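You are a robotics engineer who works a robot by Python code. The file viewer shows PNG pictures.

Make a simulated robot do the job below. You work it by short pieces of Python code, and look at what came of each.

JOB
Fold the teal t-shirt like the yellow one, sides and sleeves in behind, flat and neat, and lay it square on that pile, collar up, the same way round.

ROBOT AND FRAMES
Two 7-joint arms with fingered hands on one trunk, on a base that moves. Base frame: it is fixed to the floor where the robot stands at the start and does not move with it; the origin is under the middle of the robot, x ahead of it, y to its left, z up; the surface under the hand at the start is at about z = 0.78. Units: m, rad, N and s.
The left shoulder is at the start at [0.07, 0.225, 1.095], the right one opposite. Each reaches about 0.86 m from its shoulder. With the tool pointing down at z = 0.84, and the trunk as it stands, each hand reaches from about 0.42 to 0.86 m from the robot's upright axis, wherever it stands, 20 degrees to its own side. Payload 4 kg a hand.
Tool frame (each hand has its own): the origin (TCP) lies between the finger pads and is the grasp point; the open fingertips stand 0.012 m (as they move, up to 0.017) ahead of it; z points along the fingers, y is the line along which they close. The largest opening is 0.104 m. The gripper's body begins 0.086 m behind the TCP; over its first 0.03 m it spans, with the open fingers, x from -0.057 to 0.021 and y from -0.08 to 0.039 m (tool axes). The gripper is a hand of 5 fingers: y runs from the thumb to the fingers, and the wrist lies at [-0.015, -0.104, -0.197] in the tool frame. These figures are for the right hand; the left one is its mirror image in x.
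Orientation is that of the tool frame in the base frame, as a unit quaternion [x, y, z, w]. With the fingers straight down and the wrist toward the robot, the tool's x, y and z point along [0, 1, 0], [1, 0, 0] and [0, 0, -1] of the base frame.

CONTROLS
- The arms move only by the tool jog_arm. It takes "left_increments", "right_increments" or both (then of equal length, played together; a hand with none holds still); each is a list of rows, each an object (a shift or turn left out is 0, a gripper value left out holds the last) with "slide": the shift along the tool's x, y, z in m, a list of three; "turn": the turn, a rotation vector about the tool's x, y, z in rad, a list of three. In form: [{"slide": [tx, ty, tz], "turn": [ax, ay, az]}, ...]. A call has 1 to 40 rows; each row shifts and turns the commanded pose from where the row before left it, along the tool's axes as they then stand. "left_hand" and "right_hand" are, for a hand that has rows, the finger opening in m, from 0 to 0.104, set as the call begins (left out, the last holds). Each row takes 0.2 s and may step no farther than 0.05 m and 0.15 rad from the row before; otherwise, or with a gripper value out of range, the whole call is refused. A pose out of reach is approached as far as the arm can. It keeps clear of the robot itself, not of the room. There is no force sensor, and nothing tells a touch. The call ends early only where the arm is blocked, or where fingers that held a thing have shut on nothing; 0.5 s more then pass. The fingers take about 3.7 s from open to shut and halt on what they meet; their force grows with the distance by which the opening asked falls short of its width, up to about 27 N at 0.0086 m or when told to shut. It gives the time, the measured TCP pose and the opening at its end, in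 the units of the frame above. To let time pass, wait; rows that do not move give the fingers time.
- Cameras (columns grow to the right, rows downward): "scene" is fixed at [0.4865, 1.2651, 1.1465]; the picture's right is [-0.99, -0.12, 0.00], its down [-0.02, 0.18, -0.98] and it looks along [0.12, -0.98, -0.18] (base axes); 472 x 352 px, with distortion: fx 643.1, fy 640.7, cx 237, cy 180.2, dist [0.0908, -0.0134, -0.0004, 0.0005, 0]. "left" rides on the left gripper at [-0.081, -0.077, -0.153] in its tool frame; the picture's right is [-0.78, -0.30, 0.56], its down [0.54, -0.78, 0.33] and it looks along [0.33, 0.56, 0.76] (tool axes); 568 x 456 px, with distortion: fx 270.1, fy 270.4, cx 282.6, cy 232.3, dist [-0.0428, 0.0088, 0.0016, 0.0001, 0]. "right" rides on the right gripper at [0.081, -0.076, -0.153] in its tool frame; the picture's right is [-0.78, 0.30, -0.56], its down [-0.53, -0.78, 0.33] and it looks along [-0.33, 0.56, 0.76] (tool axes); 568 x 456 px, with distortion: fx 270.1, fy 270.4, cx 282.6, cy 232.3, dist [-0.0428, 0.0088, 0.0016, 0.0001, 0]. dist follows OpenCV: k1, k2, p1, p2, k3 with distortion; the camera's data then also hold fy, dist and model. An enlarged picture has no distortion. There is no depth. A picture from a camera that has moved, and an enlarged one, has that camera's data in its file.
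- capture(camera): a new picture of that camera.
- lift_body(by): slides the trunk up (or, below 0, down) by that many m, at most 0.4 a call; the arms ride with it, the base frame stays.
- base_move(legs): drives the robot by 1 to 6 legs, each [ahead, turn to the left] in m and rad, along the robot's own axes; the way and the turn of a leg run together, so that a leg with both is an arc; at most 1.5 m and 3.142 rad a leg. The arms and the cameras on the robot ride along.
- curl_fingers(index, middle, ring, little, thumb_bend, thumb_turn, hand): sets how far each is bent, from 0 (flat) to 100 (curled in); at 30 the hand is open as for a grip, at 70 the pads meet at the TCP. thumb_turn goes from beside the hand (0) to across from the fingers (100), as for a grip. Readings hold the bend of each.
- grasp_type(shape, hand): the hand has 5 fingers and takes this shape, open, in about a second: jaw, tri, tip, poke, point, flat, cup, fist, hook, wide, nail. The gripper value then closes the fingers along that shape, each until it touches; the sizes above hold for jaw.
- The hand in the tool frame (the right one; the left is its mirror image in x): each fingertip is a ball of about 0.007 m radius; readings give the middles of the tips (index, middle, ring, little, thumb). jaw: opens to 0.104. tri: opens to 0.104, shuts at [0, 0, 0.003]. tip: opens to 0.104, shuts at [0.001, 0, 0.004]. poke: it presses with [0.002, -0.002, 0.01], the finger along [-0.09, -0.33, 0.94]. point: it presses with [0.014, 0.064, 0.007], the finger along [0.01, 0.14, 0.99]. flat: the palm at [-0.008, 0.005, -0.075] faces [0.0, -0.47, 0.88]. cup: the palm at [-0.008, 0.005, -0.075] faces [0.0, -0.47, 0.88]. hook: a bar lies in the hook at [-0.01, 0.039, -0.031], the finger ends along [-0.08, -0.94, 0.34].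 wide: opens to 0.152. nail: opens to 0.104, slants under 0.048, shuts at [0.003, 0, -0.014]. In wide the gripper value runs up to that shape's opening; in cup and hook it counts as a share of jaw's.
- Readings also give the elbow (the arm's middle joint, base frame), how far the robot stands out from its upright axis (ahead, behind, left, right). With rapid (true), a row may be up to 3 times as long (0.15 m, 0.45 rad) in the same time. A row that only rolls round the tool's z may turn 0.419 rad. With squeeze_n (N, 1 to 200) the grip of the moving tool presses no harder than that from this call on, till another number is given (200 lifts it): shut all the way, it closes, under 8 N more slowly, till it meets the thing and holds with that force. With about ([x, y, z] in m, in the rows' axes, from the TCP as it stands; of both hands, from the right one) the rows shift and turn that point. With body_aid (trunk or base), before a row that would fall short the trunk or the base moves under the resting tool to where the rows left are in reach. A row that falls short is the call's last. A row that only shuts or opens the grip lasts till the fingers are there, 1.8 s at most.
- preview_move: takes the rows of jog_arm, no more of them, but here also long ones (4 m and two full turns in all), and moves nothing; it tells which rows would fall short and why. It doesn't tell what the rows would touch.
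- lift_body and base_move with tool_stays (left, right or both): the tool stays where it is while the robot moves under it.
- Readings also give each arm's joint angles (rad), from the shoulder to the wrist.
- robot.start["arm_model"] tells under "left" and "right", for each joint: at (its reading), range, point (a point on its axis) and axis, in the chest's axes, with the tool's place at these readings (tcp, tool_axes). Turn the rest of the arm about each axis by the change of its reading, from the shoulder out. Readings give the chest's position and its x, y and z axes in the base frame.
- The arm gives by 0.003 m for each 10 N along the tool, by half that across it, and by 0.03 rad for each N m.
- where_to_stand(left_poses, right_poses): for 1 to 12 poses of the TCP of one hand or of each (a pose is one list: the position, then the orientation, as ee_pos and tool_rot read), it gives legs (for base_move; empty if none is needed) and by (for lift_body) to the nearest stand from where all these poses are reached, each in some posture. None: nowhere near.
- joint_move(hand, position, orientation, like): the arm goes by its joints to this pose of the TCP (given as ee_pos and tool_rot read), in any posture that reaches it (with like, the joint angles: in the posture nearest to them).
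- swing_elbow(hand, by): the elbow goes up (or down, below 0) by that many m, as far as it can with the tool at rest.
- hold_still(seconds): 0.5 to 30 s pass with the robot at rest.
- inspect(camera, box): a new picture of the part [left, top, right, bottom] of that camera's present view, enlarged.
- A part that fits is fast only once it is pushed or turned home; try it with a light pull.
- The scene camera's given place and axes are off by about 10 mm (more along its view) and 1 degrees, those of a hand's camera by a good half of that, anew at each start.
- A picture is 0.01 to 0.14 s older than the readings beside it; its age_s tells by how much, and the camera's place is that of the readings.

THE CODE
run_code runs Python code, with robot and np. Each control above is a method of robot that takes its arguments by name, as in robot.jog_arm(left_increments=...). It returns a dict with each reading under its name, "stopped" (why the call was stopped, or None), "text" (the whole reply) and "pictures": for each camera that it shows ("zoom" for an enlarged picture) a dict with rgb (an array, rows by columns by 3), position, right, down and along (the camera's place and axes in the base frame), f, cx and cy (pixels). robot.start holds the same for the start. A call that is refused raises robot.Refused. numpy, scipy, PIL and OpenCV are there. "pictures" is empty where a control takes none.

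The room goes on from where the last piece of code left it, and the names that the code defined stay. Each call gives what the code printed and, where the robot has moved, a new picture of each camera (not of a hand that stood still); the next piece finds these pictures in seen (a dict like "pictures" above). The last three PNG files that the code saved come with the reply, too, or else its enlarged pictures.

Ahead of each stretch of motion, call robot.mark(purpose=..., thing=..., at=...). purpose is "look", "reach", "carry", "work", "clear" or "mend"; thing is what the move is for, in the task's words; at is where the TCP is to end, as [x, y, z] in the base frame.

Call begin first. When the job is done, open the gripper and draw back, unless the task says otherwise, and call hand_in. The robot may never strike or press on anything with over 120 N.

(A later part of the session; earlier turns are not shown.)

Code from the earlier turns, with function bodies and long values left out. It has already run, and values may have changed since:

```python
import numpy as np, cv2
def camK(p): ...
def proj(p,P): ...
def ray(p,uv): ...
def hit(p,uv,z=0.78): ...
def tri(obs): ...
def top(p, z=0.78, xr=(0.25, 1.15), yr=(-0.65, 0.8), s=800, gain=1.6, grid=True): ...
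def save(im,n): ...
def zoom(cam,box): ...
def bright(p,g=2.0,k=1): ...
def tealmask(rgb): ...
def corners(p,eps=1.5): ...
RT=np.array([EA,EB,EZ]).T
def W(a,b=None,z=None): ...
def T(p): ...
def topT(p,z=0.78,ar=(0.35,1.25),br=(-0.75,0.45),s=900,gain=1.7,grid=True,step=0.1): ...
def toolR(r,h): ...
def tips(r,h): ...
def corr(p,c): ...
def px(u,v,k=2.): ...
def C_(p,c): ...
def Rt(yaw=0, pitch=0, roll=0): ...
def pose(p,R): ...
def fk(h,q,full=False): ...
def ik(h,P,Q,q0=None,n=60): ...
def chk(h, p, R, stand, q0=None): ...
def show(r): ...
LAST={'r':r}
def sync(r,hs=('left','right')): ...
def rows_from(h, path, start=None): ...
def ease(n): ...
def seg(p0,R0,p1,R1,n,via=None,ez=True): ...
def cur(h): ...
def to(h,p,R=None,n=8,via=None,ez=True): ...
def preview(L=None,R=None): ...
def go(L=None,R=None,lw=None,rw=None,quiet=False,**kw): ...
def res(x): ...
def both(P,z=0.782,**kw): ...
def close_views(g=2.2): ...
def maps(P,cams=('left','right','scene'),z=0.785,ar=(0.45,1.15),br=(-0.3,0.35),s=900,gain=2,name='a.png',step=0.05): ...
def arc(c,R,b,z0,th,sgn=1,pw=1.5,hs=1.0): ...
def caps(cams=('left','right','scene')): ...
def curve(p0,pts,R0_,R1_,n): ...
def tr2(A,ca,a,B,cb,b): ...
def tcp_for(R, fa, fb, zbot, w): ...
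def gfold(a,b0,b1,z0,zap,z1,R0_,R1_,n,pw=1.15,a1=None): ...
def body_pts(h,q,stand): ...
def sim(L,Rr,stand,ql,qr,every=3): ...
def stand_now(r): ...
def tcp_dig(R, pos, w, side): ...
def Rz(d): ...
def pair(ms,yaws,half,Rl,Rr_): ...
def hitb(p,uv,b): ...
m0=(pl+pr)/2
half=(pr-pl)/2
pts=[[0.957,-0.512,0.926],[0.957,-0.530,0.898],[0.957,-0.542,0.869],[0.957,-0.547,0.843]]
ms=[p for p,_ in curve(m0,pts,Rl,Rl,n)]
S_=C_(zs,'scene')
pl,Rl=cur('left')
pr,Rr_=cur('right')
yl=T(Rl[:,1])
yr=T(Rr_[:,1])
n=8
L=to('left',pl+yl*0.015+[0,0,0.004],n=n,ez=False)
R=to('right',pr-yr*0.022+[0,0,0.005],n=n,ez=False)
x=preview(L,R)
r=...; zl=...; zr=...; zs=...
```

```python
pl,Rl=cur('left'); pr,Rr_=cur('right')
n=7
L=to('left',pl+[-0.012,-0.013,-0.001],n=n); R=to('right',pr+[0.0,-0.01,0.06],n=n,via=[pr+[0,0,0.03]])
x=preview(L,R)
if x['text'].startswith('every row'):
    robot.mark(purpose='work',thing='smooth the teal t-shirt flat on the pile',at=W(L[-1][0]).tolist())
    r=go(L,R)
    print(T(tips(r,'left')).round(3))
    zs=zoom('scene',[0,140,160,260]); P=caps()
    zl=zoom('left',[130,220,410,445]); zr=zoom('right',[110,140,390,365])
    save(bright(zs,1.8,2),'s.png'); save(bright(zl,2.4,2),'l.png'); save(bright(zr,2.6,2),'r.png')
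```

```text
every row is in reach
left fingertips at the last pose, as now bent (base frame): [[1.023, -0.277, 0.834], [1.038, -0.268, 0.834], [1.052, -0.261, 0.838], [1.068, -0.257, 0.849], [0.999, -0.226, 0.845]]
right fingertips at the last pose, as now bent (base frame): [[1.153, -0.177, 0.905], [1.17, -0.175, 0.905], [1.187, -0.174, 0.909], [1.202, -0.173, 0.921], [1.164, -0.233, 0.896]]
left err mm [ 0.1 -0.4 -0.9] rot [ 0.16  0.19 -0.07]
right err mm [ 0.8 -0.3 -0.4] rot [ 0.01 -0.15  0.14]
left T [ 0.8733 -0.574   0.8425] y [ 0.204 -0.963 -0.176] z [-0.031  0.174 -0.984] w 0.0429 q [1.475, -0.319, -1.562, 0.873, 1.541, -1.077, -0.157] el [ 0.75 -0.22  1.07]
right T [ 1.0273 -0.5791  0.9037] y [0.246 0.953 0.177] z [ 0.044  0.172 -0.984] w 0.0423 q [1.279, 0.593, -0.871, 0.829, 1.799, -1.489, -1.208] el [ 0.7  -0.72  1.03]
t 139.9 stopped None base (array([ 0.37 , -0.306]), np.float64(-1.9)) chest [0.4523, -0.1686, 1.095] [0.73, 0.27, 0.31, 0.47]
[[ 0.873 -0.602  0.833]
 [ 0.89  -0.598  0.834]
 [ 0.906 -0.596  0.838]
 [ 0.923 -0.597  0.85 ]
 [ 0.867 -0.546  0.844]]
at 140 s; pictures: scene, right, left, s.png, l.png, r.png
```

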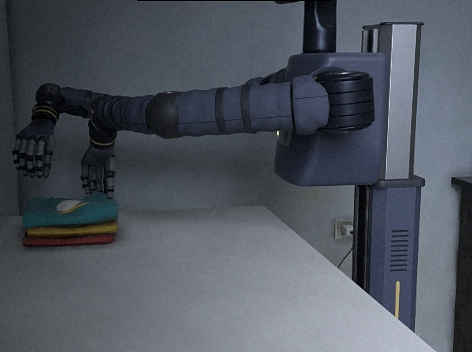

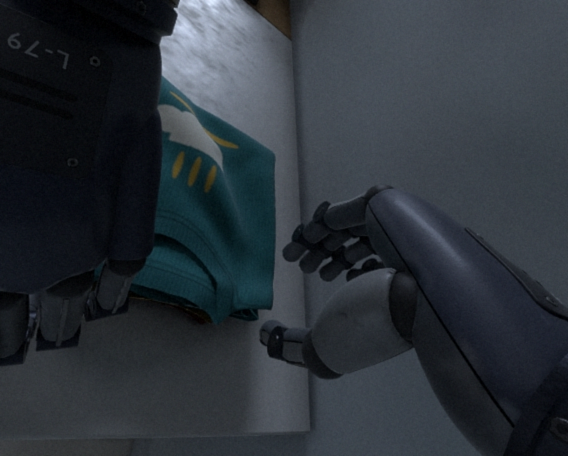

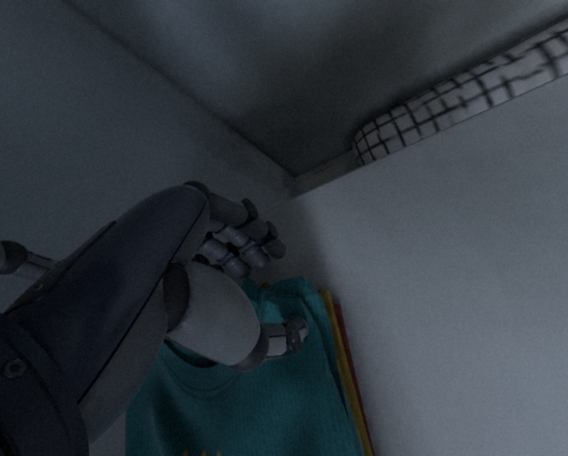

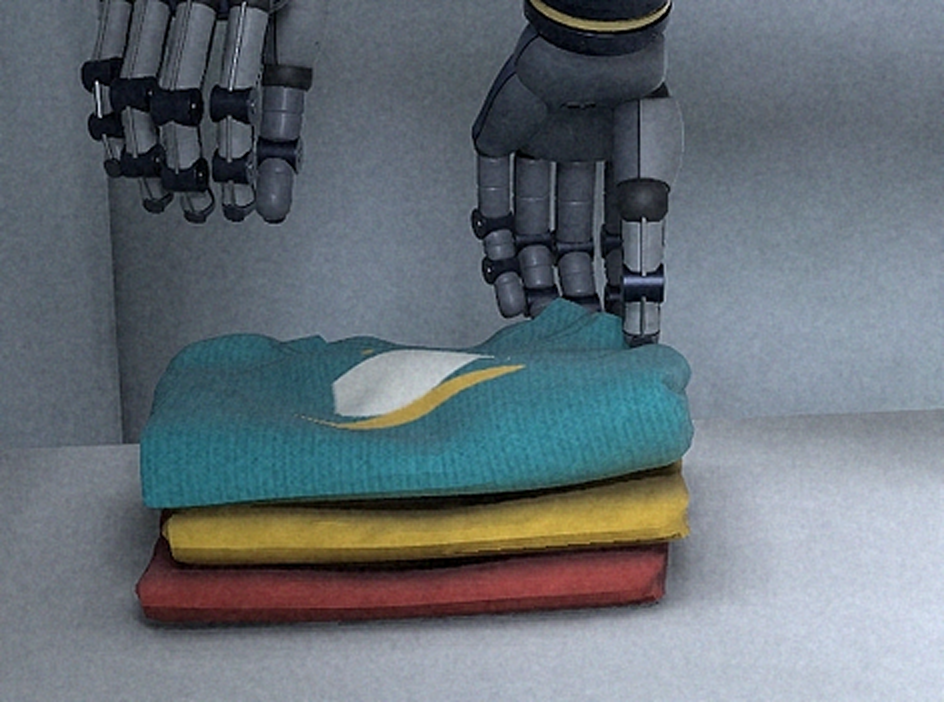

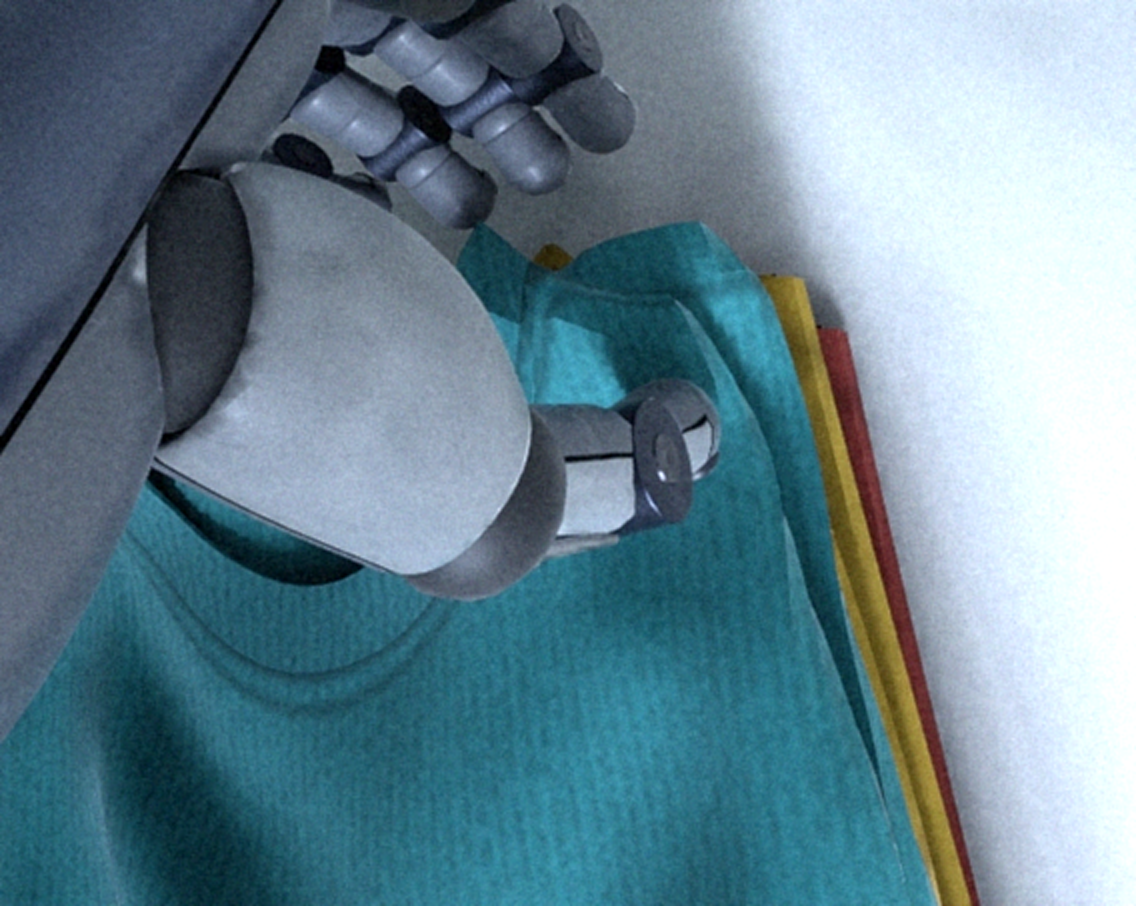

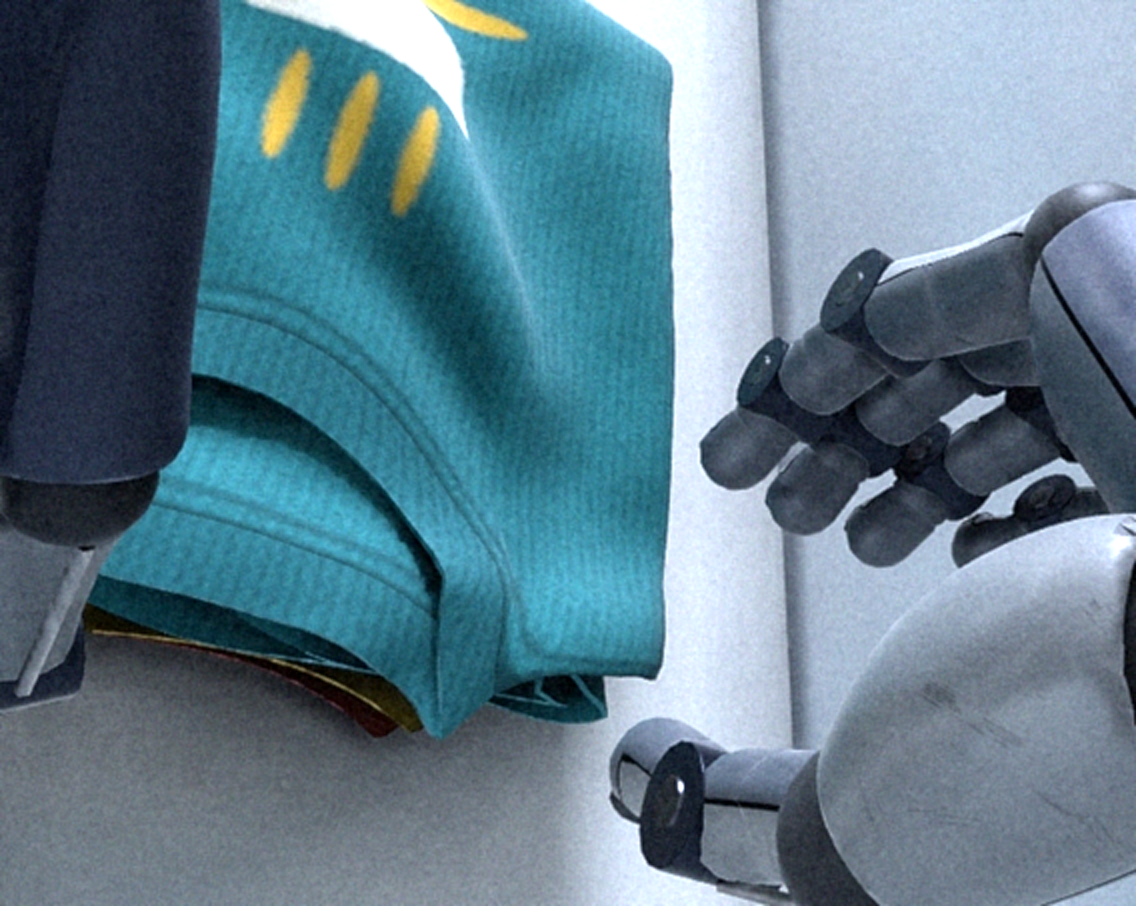

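```python
pl,Rl=cur('left')
n=12
L=to('left',[0.875,-0.345,1.01],Rt(-76,-6),n=n,via=[pl+[0,0.0,0.10]])
x=preview(L,None)
if x['text'].startswith('every row'):
    robot.mark(purpose='clear',thing='lift the left hand off the teal t-shirt',at=W(L[-1][0]).tolist())
    r=go(L,None)
    zs=zoom('scene',[0,170,135,260]); P=caps()
    zl=zoom('left',[195,120,425,305]); zr=zoom('right',[30,50,380,350])
    save(bright(zs,1.8,2),'s.png'); save(bright(zl,2.4,2),'l.png'); save(bright(zr,2.6,2),'r.png')
```

```text
every row is in reach
left fingertips at the last pose, as now bent (base frame): [[0.951, -0.061, 1.003], [0.965, -0.051, 1.003], [0.979, -0.043, 1.007], [0.994, -0.038, 1.018], [0.925, -0.01, 1.01]]
left err mm [0.8 0.4 0.2] rot [-0.05  0.11  0.01]
left T [ 0.8758 -0.3446  1.0102] y [ 0.241 -0.965 -0.104] z [-0.023  0.101 -0.995] w 0.0429 q [1.693, 0.414, -1.356, 1.609, 1.731, -1.29, -0.07] el [0.76 0.02 1.14]
right T [ 1.0274 -0.5786  0.9037] y [0.246 0.953 0.177] z [ 0.044  0.172 -0.984] w 0.0423 q [1.283, 0.592, -0.871, 0.827, 1.799, -1.491, -1.208] el [ 0.7  -0.72  1.03]
t 142.7 stopped None base (array([ 0.37 , -0.306]), np.float64(-1.9)) chest [0.4521, -0.1683, 1.0939] [0.73, 0.27, 0.41, 0.47]
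at 143 s; pictures: scene, left, s.png, l.png, r.png
```

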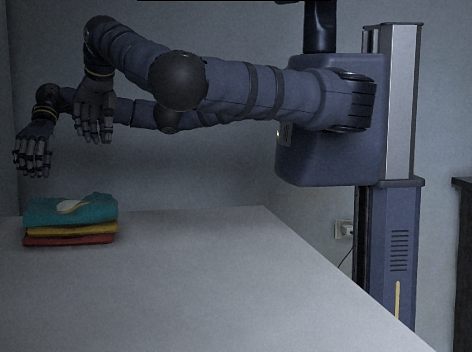

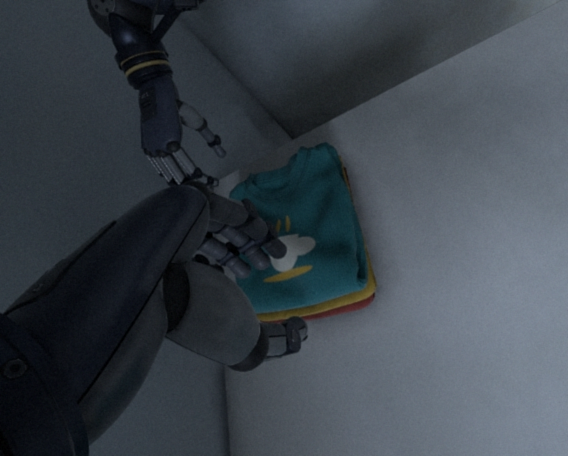

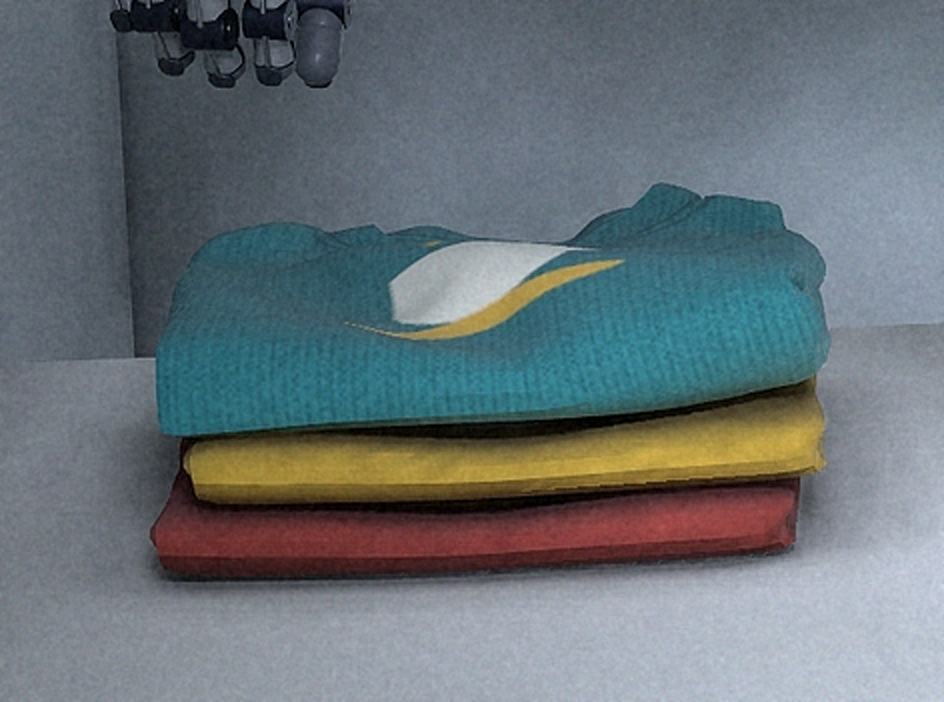

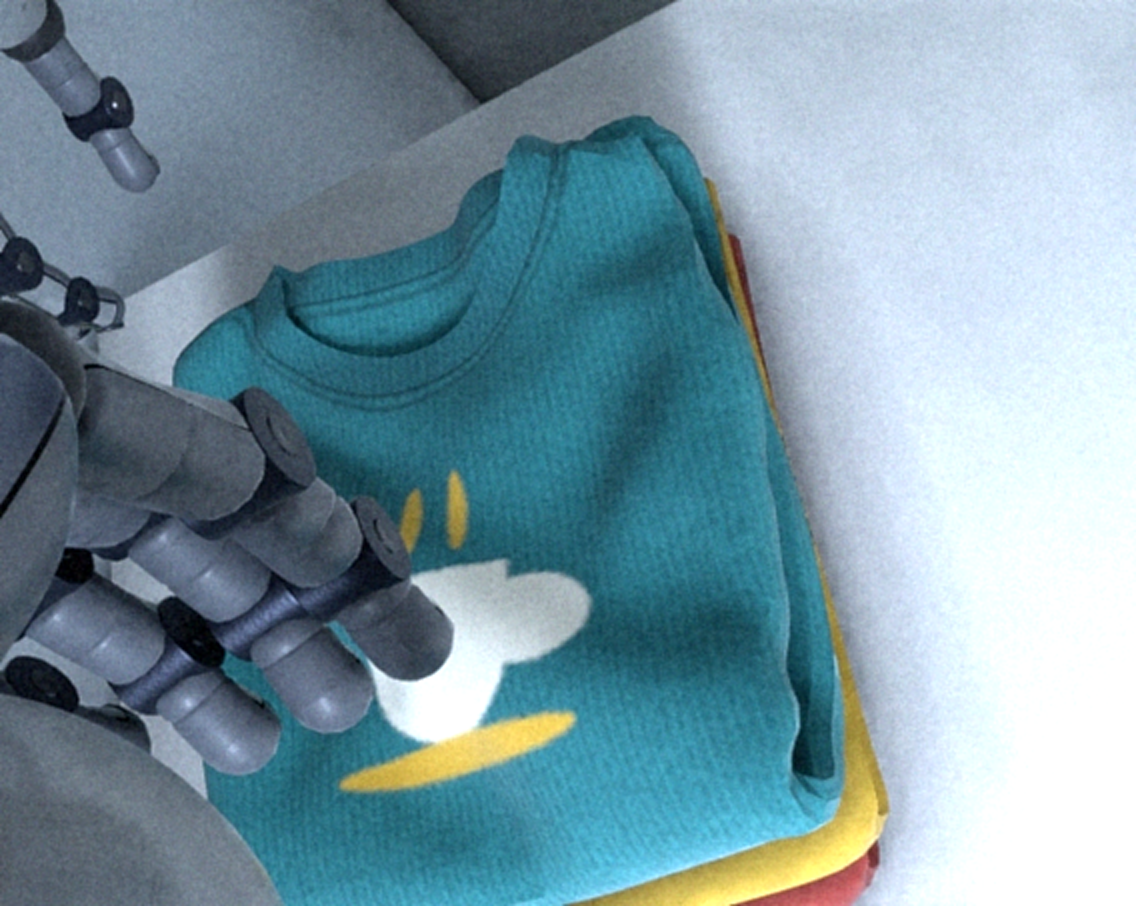

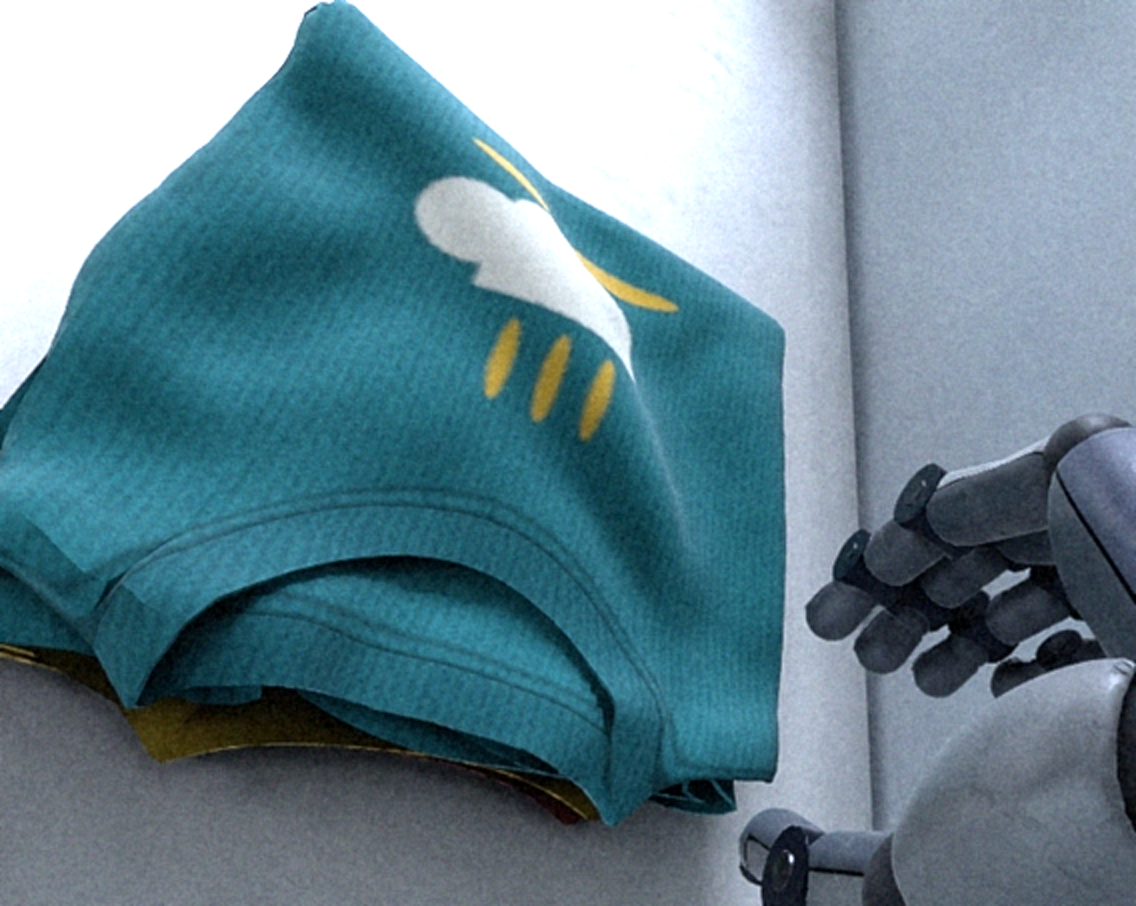

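```python
def tr3(**k):
    pics={'l':C_(zl,'left'),'r':C_(zr,'right'),'s':C_(zs,'scene')}
    X,e=tri([(pics[c],px(*uv)) for c,uv in k.items()]); return T(X).round(3),e
for nm,k in [('near collar tip',dict(l=(520,138),r=(135,707),s=(660,184))),('far collar tip',dict(l=(277,267),r=(610,825),s=(375,227))),
 ('saucer near',dict(l=(576,716),r=(474,138),s=(625,262))),('saucer far',dict(l=(340,788),r=(678,309),s=(345,322))),
 ('steam near top',dict(l=(454,470),r=(492,400))),('steam near bot',dict(l=(459,548),r=(518,318))),('cup near top',dict(l=(506,559),r=(473,284))),
 ('handle',dict(l=(591,603),r=(416,205))),('cup far top',dict(r=(634,380),s=(390,285))),
 ('collar front',dict(l=(380,410),r=(430,490))),('near fold',dict(l=(825,815),r=(325,8),s=(826,345))),('far fold',dict(r=(783,330),s=(158,350))),
 ('far shoulder',dict(l=(176,370),r=(772,780),s=(212,238))),('near shoulder',dict(l=(640,138),s=(780,207))),('yel near collar',dict(r=(160,760),l=(520,200)))]:
    print(nm,*tr3(**k))
P=caps()
zl3=zoom('left',[195,120,425,330])
save(np.hstack([topT(C_(zl3,'left'),z=0.845,ar=(0.8,1.1),br=(-0.62,-0.28),s=2200,gain=2.6,step=0.02),topT(C_(P['right'],'right'),z=0.845,ar=(0.8,1.1),br=(-0.62,-0.28),s=2200,gain=2.6,step=0.02)]),'a.png')
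save(bright(zoom('left',[300,130,400,210]),2.6,2),'l.png')
save(bright(zoom('right',[0,170,150,330]),3,2),'r.png')
```

```text
near collar tip [ 0.901 -0.587  0.849] [0.0042, 0.0025, 0.0037]
far collar tip [ 1.003 -0.591  0.841] [0.0028, 0.0027, 0.0037]
saucer near [ 0.912 -0.39   0.866] [0.0003, 0.0017, 0.0015]
saucer far [ 0.997 -0.395  0.85 ] [0.0011, 0.0023, 0.0026]
steam near top [ 0.944 -0.48   0.848] [0.0012, 0.0012]
steam near bot [ 0.943 -0.451  0.856] [0.0013, 0.0013]
cup near top [ 0.929 -0.443  0.854] [0.0005, 0.0005]
handle [ 0.906 -0.422  0.855] [0.0005, 0.0005]
cup far top [ 0.985 -0.446  0.851] [0.0011, 0.0011]
collar front [ 0.95  -0.511  0.85 ] [0.0138, 0.0138]
near fold [ 0.856 -0.351  0.849] [0.0044, 0.0037, 0.0064]
far fold [ 1.048 -0.372  0.849] [0.0014, 0.0014]
far shoulder [ 1.053 -0.569  0.842] [0.0029, 0.0024, 0.0025]
near shoulder [ 0.862 -0.561  0.848] [0.0007, 0.0007]
yel near collar [ 0.912 -0.587  0.816] [0.0048, 0.0048]
at 143 s; pictures: a.png, l.png, r.png
```

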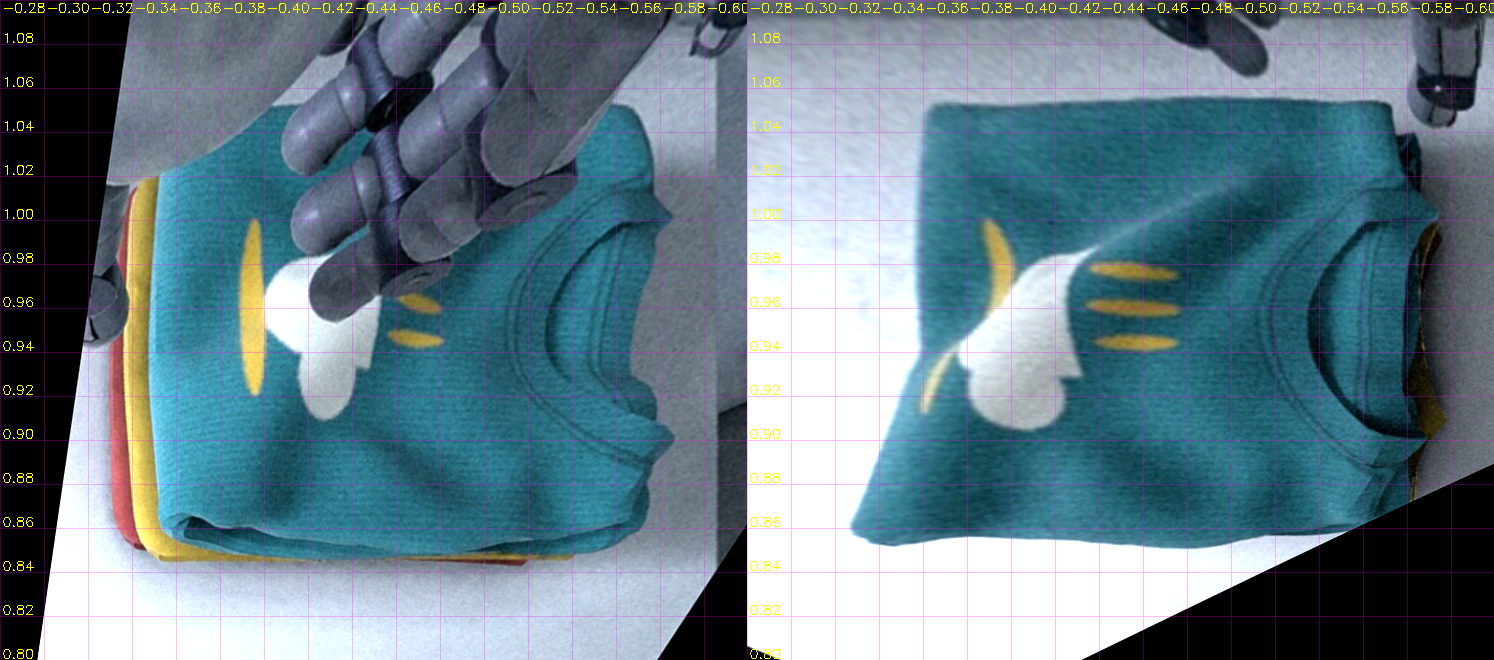

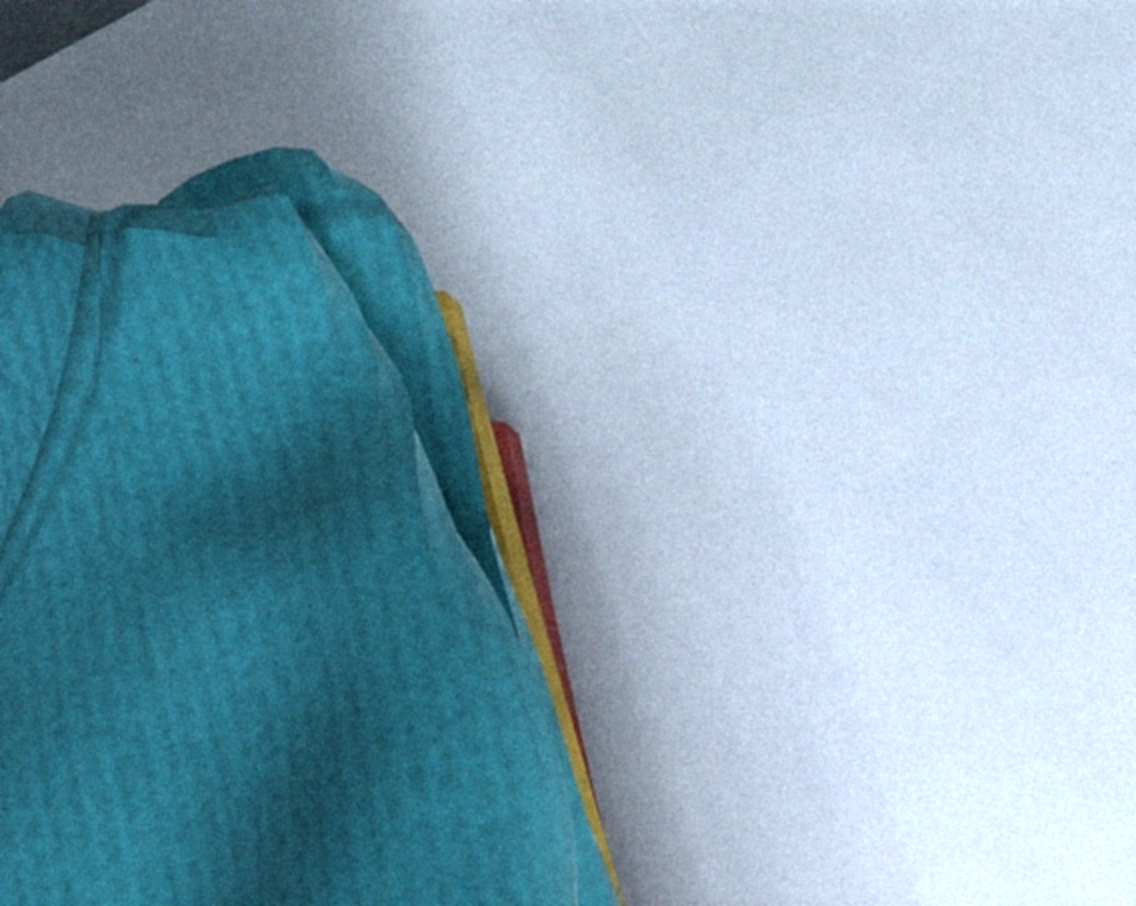

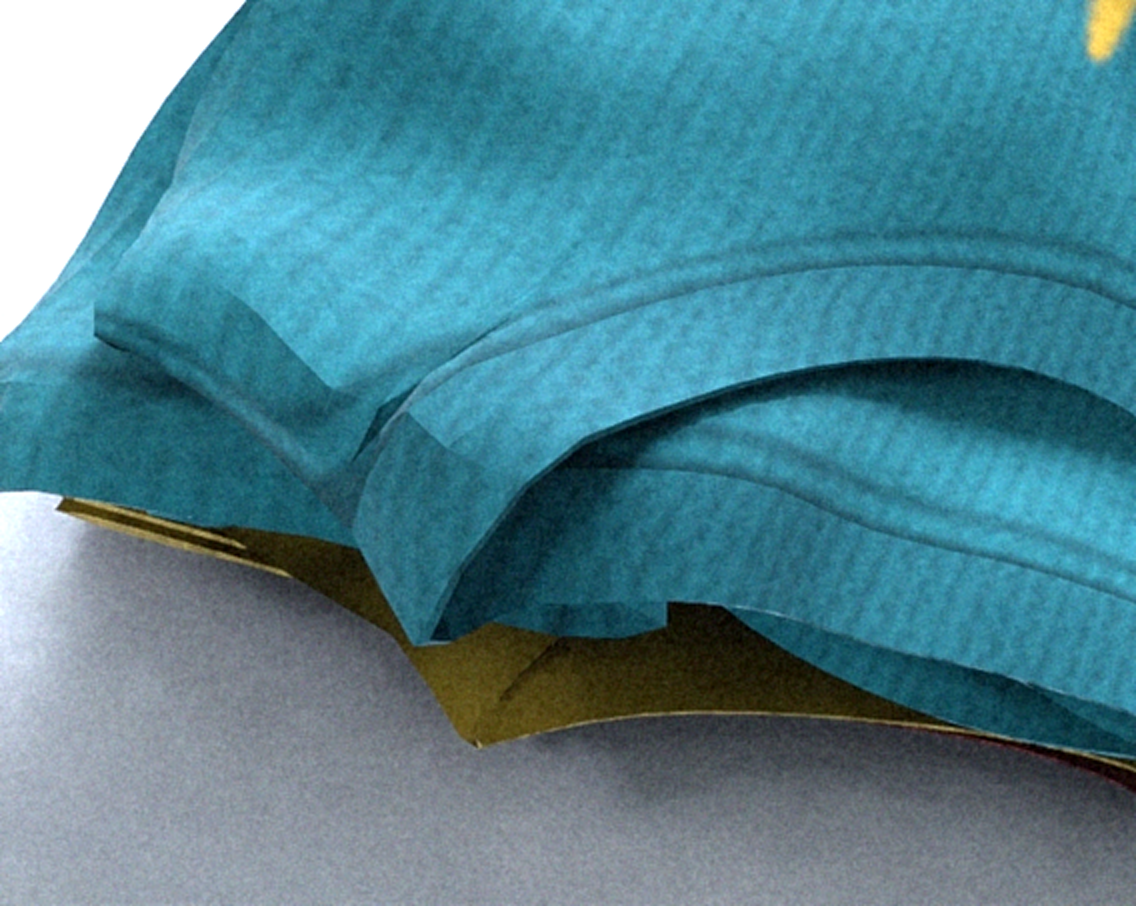

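```python
r=LAST['r']; st=stand_now(r); ql=np.array(r['left_joint angles']); qr=np.array(r['right_joint angles'])
Rp=Rt(-35,28.1)
def flat_tcp(Rp,c):
    Rm=RT.T@Rp
    ctr=np.array([0.012,0.005,-0.075])+0.04*np.array([0,0.883,0.47])
    return np.array(c,float)-Rm@ctr
ph=flat_tcp(Rp,[0.94,-0.415,0.895]); pp=flat_tcp(Rp,[0.94,-0.415,0.835]); print(ph,pp,(RT.T@Rp)@[0,-0.47,0.88])
n=14
L=to('left',ph,Rp,n=n,via=[[0.90,-0.37,0.93]]); R=to('right',[0.80,-0.66,1.0],Rt(40,10),n=n,via=[[1.0,-0.63,1.0]])
x=preview(L,R)
q1,q2=sim(L,R,st,ql,qr,every=2)
print(chk('left',pp,Rp,st,q1))
for p,Rq in L[::2]:
    Rm=RT.T@Rq; print((p+Rm@[0.01,0.108,-0.015]).round(3),(p+Rm@[0,-0.052,-0.09]).round(3))
```

```text
[ 0.92566568 -0.41961229  0.82643327] [ 0.92566568 -0.41961229  0.76643327] [-8.94281026e-05  6.26182316e-05 -9.97647226e-01]
every row is in reach
left fingertips at the last pose, as now bent (base frame): [[1.037, -0.101, 0.836], [1.042, -0.085, 0.836], [1.044, -0.069, 0.839], [1.045, -0.053, 0.851], [0.99, -0.082, 0.81]]
right fingertips at the last pose, as now bent (base frame): [[0.983, -0.329, 1.0], [0.998, -0.338, 1.001], [1.013, -0.346, 1.005], [1.026, -0.354, 1.017], [0.96, -0.38, 0.992]]
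0 L [ 1.7  0.4 -1.4  1.6  1.7 -1.2 -0. ] 0.0 [0.76 0.02 1.13] R [ 1.3  0.6 -0.9  0.9  1.8 -1.5 -1.2] 0.0 [ 0.7  -0.72  1.03] gap 0.207 26 16
2 L [ 1.6  0.5 -1.4  1.7  1.6 -1.1  0.1] 0.0 [0.76 0.03 1.12] R [ 1.3  0.7 -0.9  1.   1.8 -1.5 -1. ] 0.0 [ 0.68 -0.75  1.03] gap 0.207 26 23
4 L [ 1.6  0.5 -1.4  1.8  1.4 -1.   0.3] 0.0 [0.75 0.04 1.1 ] R [ 1.2  0.8 -0.8  1.2  1.8 -1.4 -0.9] 0.0 [ 0.65 -0.77  1.03] gap 0.2 23 23
6 L [ 1.5  0.5 -1.5  1.9  1.1 -0.9  0.5] 0.0 [0.75 0.04 1.08] R [ 1.2  1.  -0.8  1.4  1.8 -1.3 -0.7] 0.0 [ 0.61 -0.81  1.03] gap 0.196 23 23
8 L [ 1.4  0.5 -1.5  1.9  0.7 -0.9  0.8] 0.0 [0.75 0.04 1.04] R [ 1.1  1.1 -0.8  1.6  1.8 -1.3 -0.5] 0.0 [ 0.56 -0.84  1.04] gap 0.2 16 23
10 L [ 1.2  0.4 -1.5  1.9  0.4 -0.9  1. ] 0.0 [0.74 0.02 1.  ] R [ 1.1  1.3 -0.7  1.8  1.9 -1.2 -0.4] 0.0 [ 0.5  -0.86  1.06] gap 0.213 16 23
12 L [ 1.1  0.4 -1.5  1.8  0.2 -0.9  1.1] 0.0 [0.73 0.01 0.96] R [ 1.   1.6 -0.7  2.   1.9 -1.  -0.3] 0.0 [ 0.44 -0.87  1.1 ] gap 0.226 27 23
13 L [ 1.1  0.4 -1.5  1.8  0.1 -0.9  1.2] 0.0 [0.73 0.   0.95] R [ 1.   1.6 -0.7  2.1  2.  -1.  -0.3] 0.0 [ 0.42 -0.87  1.11] gap 0.222 27 23
(array([ 0.96796329,  0.3544308 , -1.4893258 ,  1.72768464, -0.02802512,
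       -0.85066833,  1.22128248]), np.float64(0.00018581331080915972), array([7.12493026e-01, 4.80378003e-04, 9.16065023e-01]))
[ 0.916 -0.449  1.009] [ 0.864 -0.304  1.097]
[ 0.93  -0.452  0.997] [ 0.863 -0.307  1.073]
[ 0.948 -0.454  0.98 ] [ 0.86  -0.313  1.041]
[ 0.965 -0.457  0.96 ] [ 0.858 -0.322  1.002]
[ 0.981 -0.458  0.938] [ 0.856 -0.335  0.962]
[ 0.993 -0.46   0.916] [ 0.854 -0.35   0.923]
[ 1.001 -0.461  0.897] [ 0.854 -0.364  0.892]
at 143 s; pictures: scene
```

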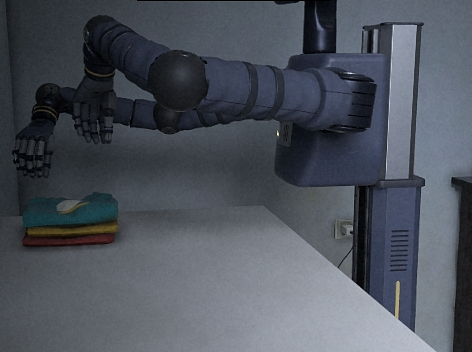

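```python
robot.mark(purpose='reach',thing='teal t-shirt, to pat it flat',at=W(ph).tolist())
r=robot.grasp_type(shape='flat',hand='left'); LAST['r']=r
ft=np.array(r['left_fingertips']); print(r['left_shape'],r['left_bend'],ft, (ft@[0,-0.47,0.88]).round(4))
if r['left_shape']=='flat' and (ft@[0,-0.47,0.88]).max()<-0.05:
    r=go(L,R)
    print(r['left_shape'],T(tips(r,'left')).round(3))
    zs=zoom('scene',[0,130,200,260]); save(bright(zs,1.8,2),'s.png')
    zr=zoom('right',[130,30,380,230]); save(bright(zr,2.6,2),'r.png')
```

```text
flat [1.0, 6.0, 6.0, 7.0, 34.0, 14.0] [[-0.0119  0.0946 -0.0231]
 [ 0.0112  0.0979 -0.0114]
 [ 0.0324  0.0913 -0.0175]
 [ 0.0542  0.0718 -0.0319]
 [-0.0459  0.0543 -0.0462]] [-0.0648 -0.056  -0.0583 -0.0618 -0.0662]
left err mm [-0.2 -0.2 -0.2] rot [0.02 0.03 0.08]
right err mm [ 0.4  0.7 -0.3] rot [-0.12 -0.46  0.11]
left T [ 0.9255 -0.4198  0.8262] y [ 0.722 -0.507  0.471] z [ 0.386 -0.27  -0.882] w 0.0 q [1.065, 0.368, -1.447, 1.827, 0.117, -0.949, 1.157] el [0.73 0.   0.94]
right T [ 0.8004 -0.6593  0.9997] y [0.755 0.631 0.176] z [ 0.14   0.107 -0.984] w 0.0423 q [0.972, 1.653, -0.731, 2.079, 1.963, -0.967, -0.323] el [ 0.42 -0.87  1.12]
t 146.9 stopped None base (array([ 0.37 , -0.306]), np.float64(-1.9)) chest [0.452, -0.1686, 1.0946] [0.65, 0.27, 0.39, 0.62]
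flat [[ 0.979 -0.47   0.888]
 [ 1.001 -0.459  0.894]
 [ 1.005 -0.436  0.893]
 [ 0.997 -0.403  0.894]
 [ 0.925 -0.47   0.895]]
at 147 s; pictures: scene, right, left, s.png, r.png
```

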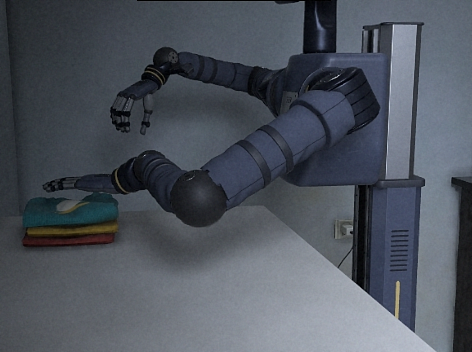

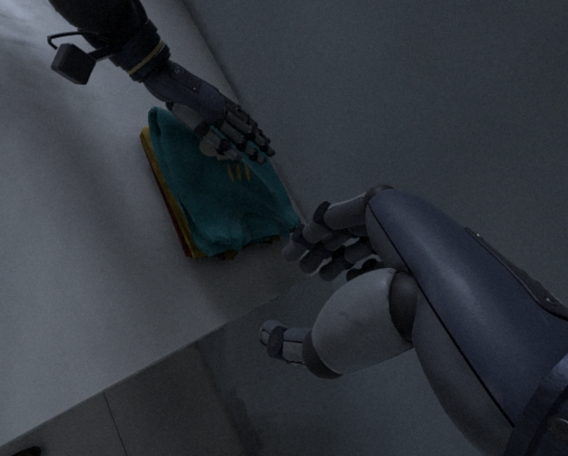

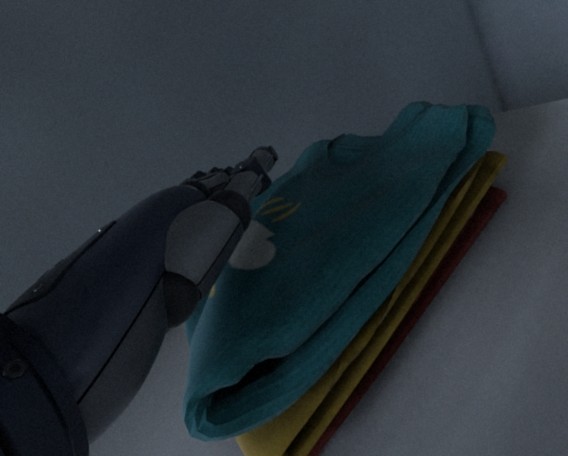

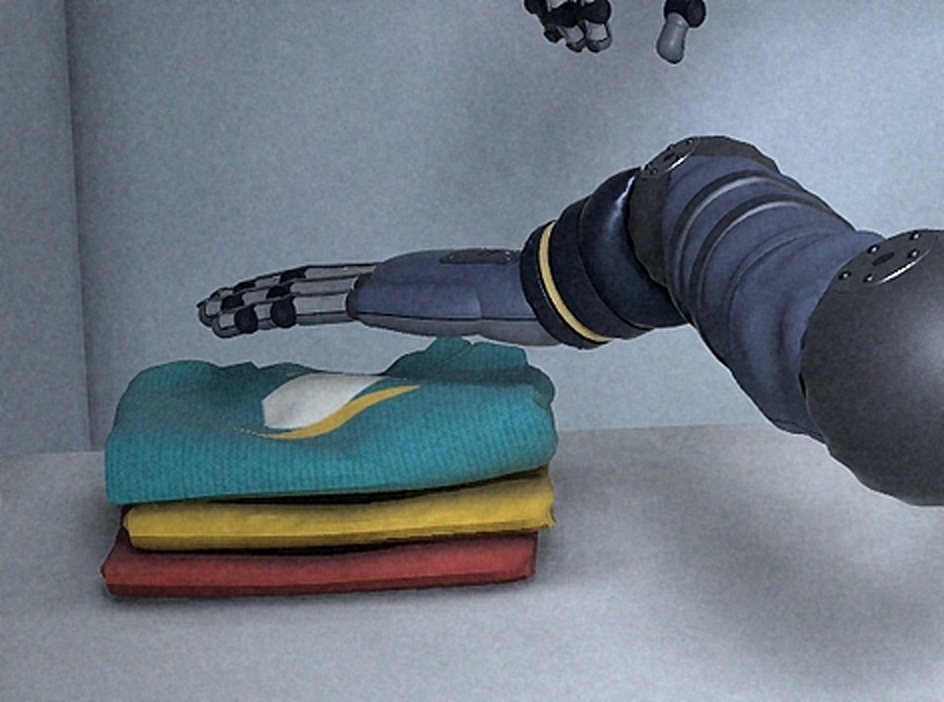

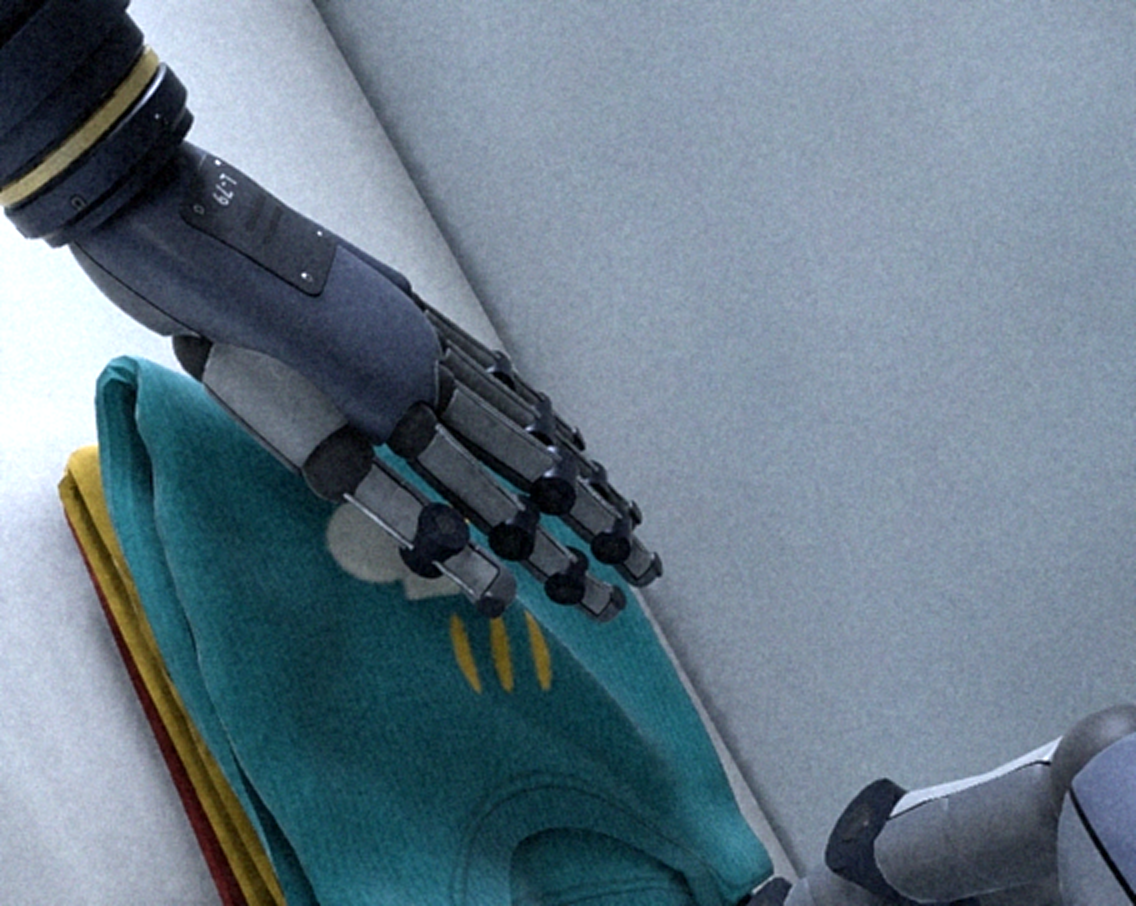

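```python
pl,Rl=cur('left')
L=to('left',pl+[0.006,0,-0.049],n=7)
x=preview(L,None)
if x['text'].startswith('every row'):
    robot.mark(purpose='work',thing='pat the teal t-shirt flat',at=W(L[-1][0]).tolist())
    r=go(L,None)
    print(T(tips(r,'left')).round(3))
    zs=zoom('scene',[0,160,150,272]); save(bright(zs,1.8,2),'s.png')
    zr=zoom('right',[110,70,350,280]); save(bright(zr,2.6,2),'r.png')
```

```text
every row is in reach
left fingertips at the last pose, as now bent (base frame): [[1.085, -0.116, 0.839], [1.102, -0.098, 0.844], [1.1, -0.075, 0.844], [1.081, -0.047, 0.844], [1.035, -0.133, 0.845]]
left err mm [-0.3 -0.3  0.4] rot [0.02 0.03 0.08]
left T [ 0.9314 -0.4199  0.7778] y [ 0.722 -0.507  0.471] z [ 0.386 -0.27  -0.882] w 0.0 q [0.984, 0.353, -1.473, 1.728, 0.005, -0.853, 1.196] el [0.72 0.   0.92]
right T [ 0.8006 -0.6596  0.9995] y [0.754 0.633 0.175] z [ 0.138  0.108 -0.985] w 0.0423 q [0.972, 1.651, -0.733, 2.077, 1.963, -0.967, -0.325] el [ 0.42 -0.87  1.12]
t 148.6 stopped None base (array([ 0.37 , -0.306]), np.float64(-1.9)) chest [0.452, -0.1686, 1.0951] [0.66, 0.27, 0.38, 0.62]
[[ 0.985 -0.47   0.84 ]
 [ 1.006 -0.459  0.846]
 [ 1.011 -0.436  0.845]
 [ 1.003 -0.403  0.845]
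 [ 0.931 -0.47   0.846]]
at 149 s; pictures: scene, left, s.png, r.png
```

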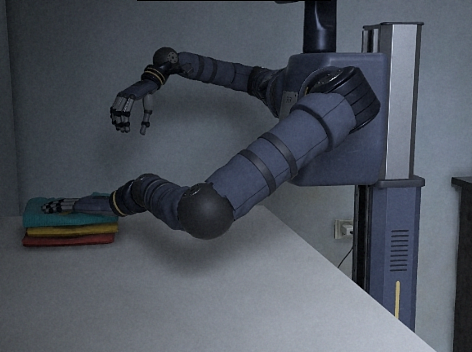

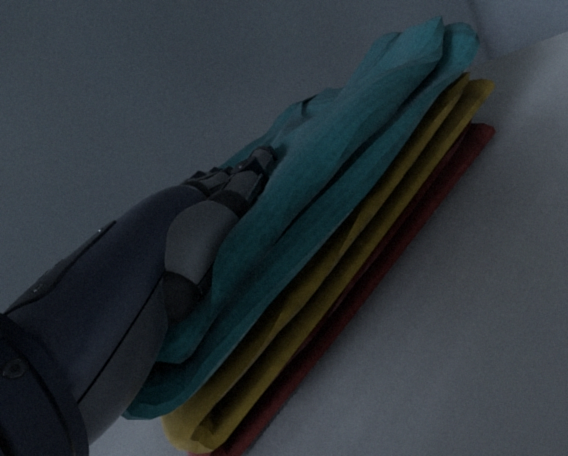

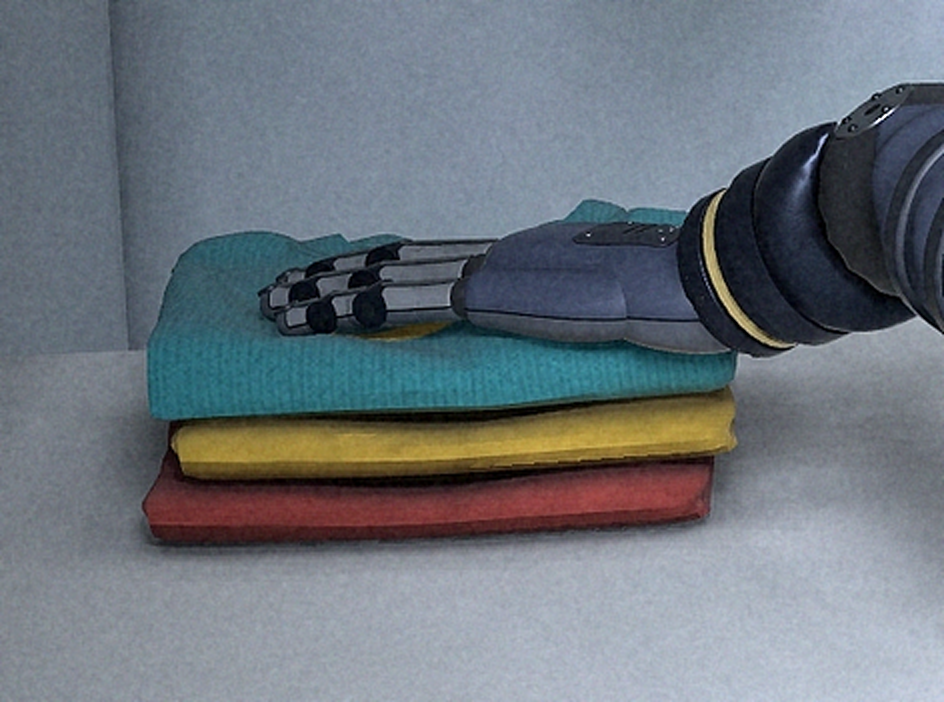

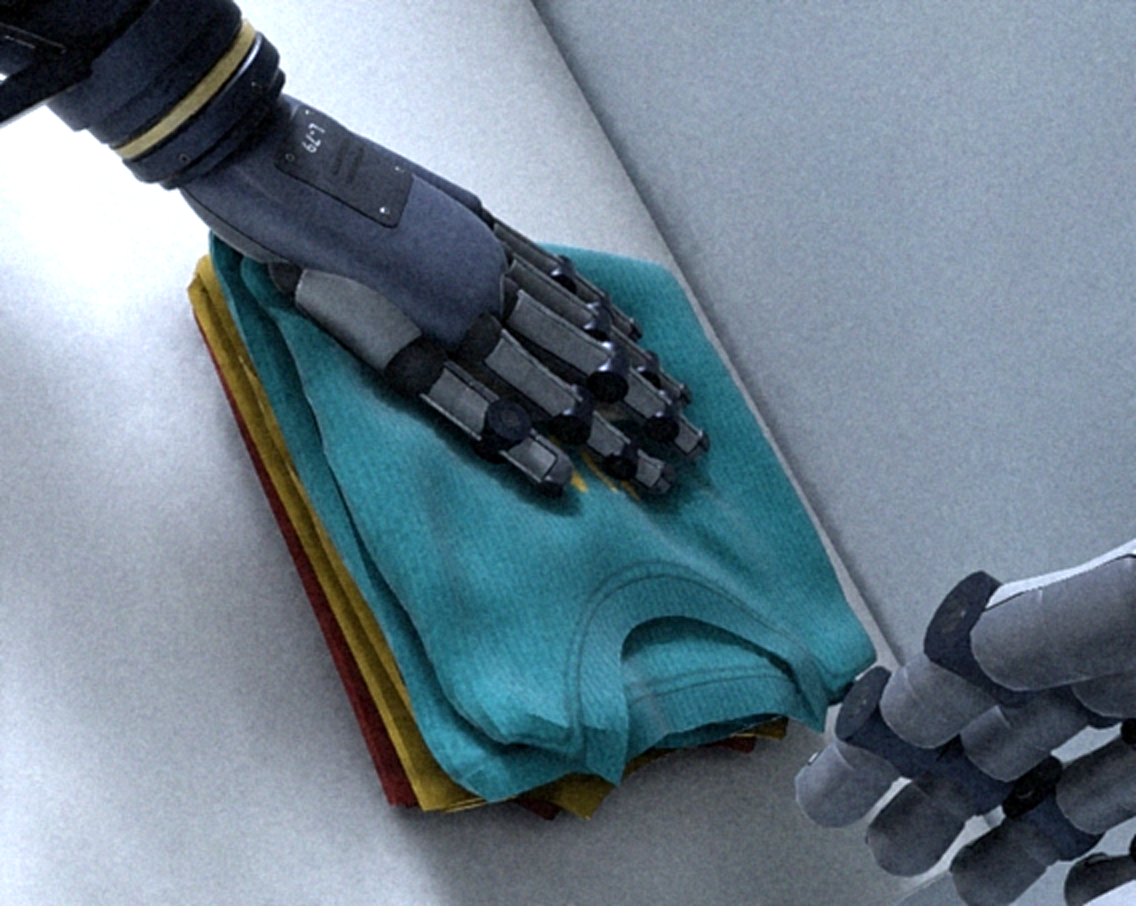

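```python
pl,Rl=cur('left')
p1=pl+[0,0,-0.006]
L=seg(pl,Rl,p1,Rl,3)+seg(p1,Rl,p1+[0,0,0.06],Rl,6)
x=preview(L,None)
if x['text'].startswith('every row'):
    robot.mark(purpose='work',thing='pat the teal t-shirt flat',at=W(L[-1][0]).tolist())
    r=go(L,None)
    zs=zoom('scene',[0,170,135,260]); save(bright(zs,1.8,2),'s.png')
    zr=zoom('right',[110,70,350,280]); save(bright(zr,2.6,2),'r.png')
    zl=zoom('left',[120,80,568,456]); save(bright(zl,2.6,2),'l.png')
```

```text
every row is in reach
left fingertips at the last pose, as now bent (base frame): [[1.085, -0.116, 0.893], [1.103, -0.098, 0.898], [1.1, -0.075, 0.898], [1.082, -0.047, 0.898], [1.035, -0.133, 0.899]]
left err mm [ 0.5 -0.2 -0.8] rot [0.02 0.03 0.08]
left T [ 0.9322 -0.4198  0.8306] y [ 0.722 -0.507  0.471] z [ 0.386 -0.27  -0.882] w 0.096 q [1.082, 0.367, -1.443, 1.812, 0.14, -0.939, 1.147] el [0.73 0.   0.95]
right T [ 0.8007 -0.6595  0.9995] y [0.754 0.633 0.175] z [ 0.138  0.108 -0.985] w 0.0423 q [0.974, 1.649, -0.731, 2.075, 1.963, -0.97, -0.325] el [ 0.42 -0.87  1.11]
t 151.0 stopped None base (array([ 0.37 , -0.306]), np.float64(-1.9)) chest [0.4521, -0.1685, 1.0942] [0.66, 0.27, 0.38, 0.62]
at 151 s; pictures: scene, left, s.png, r.png, l.png
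```

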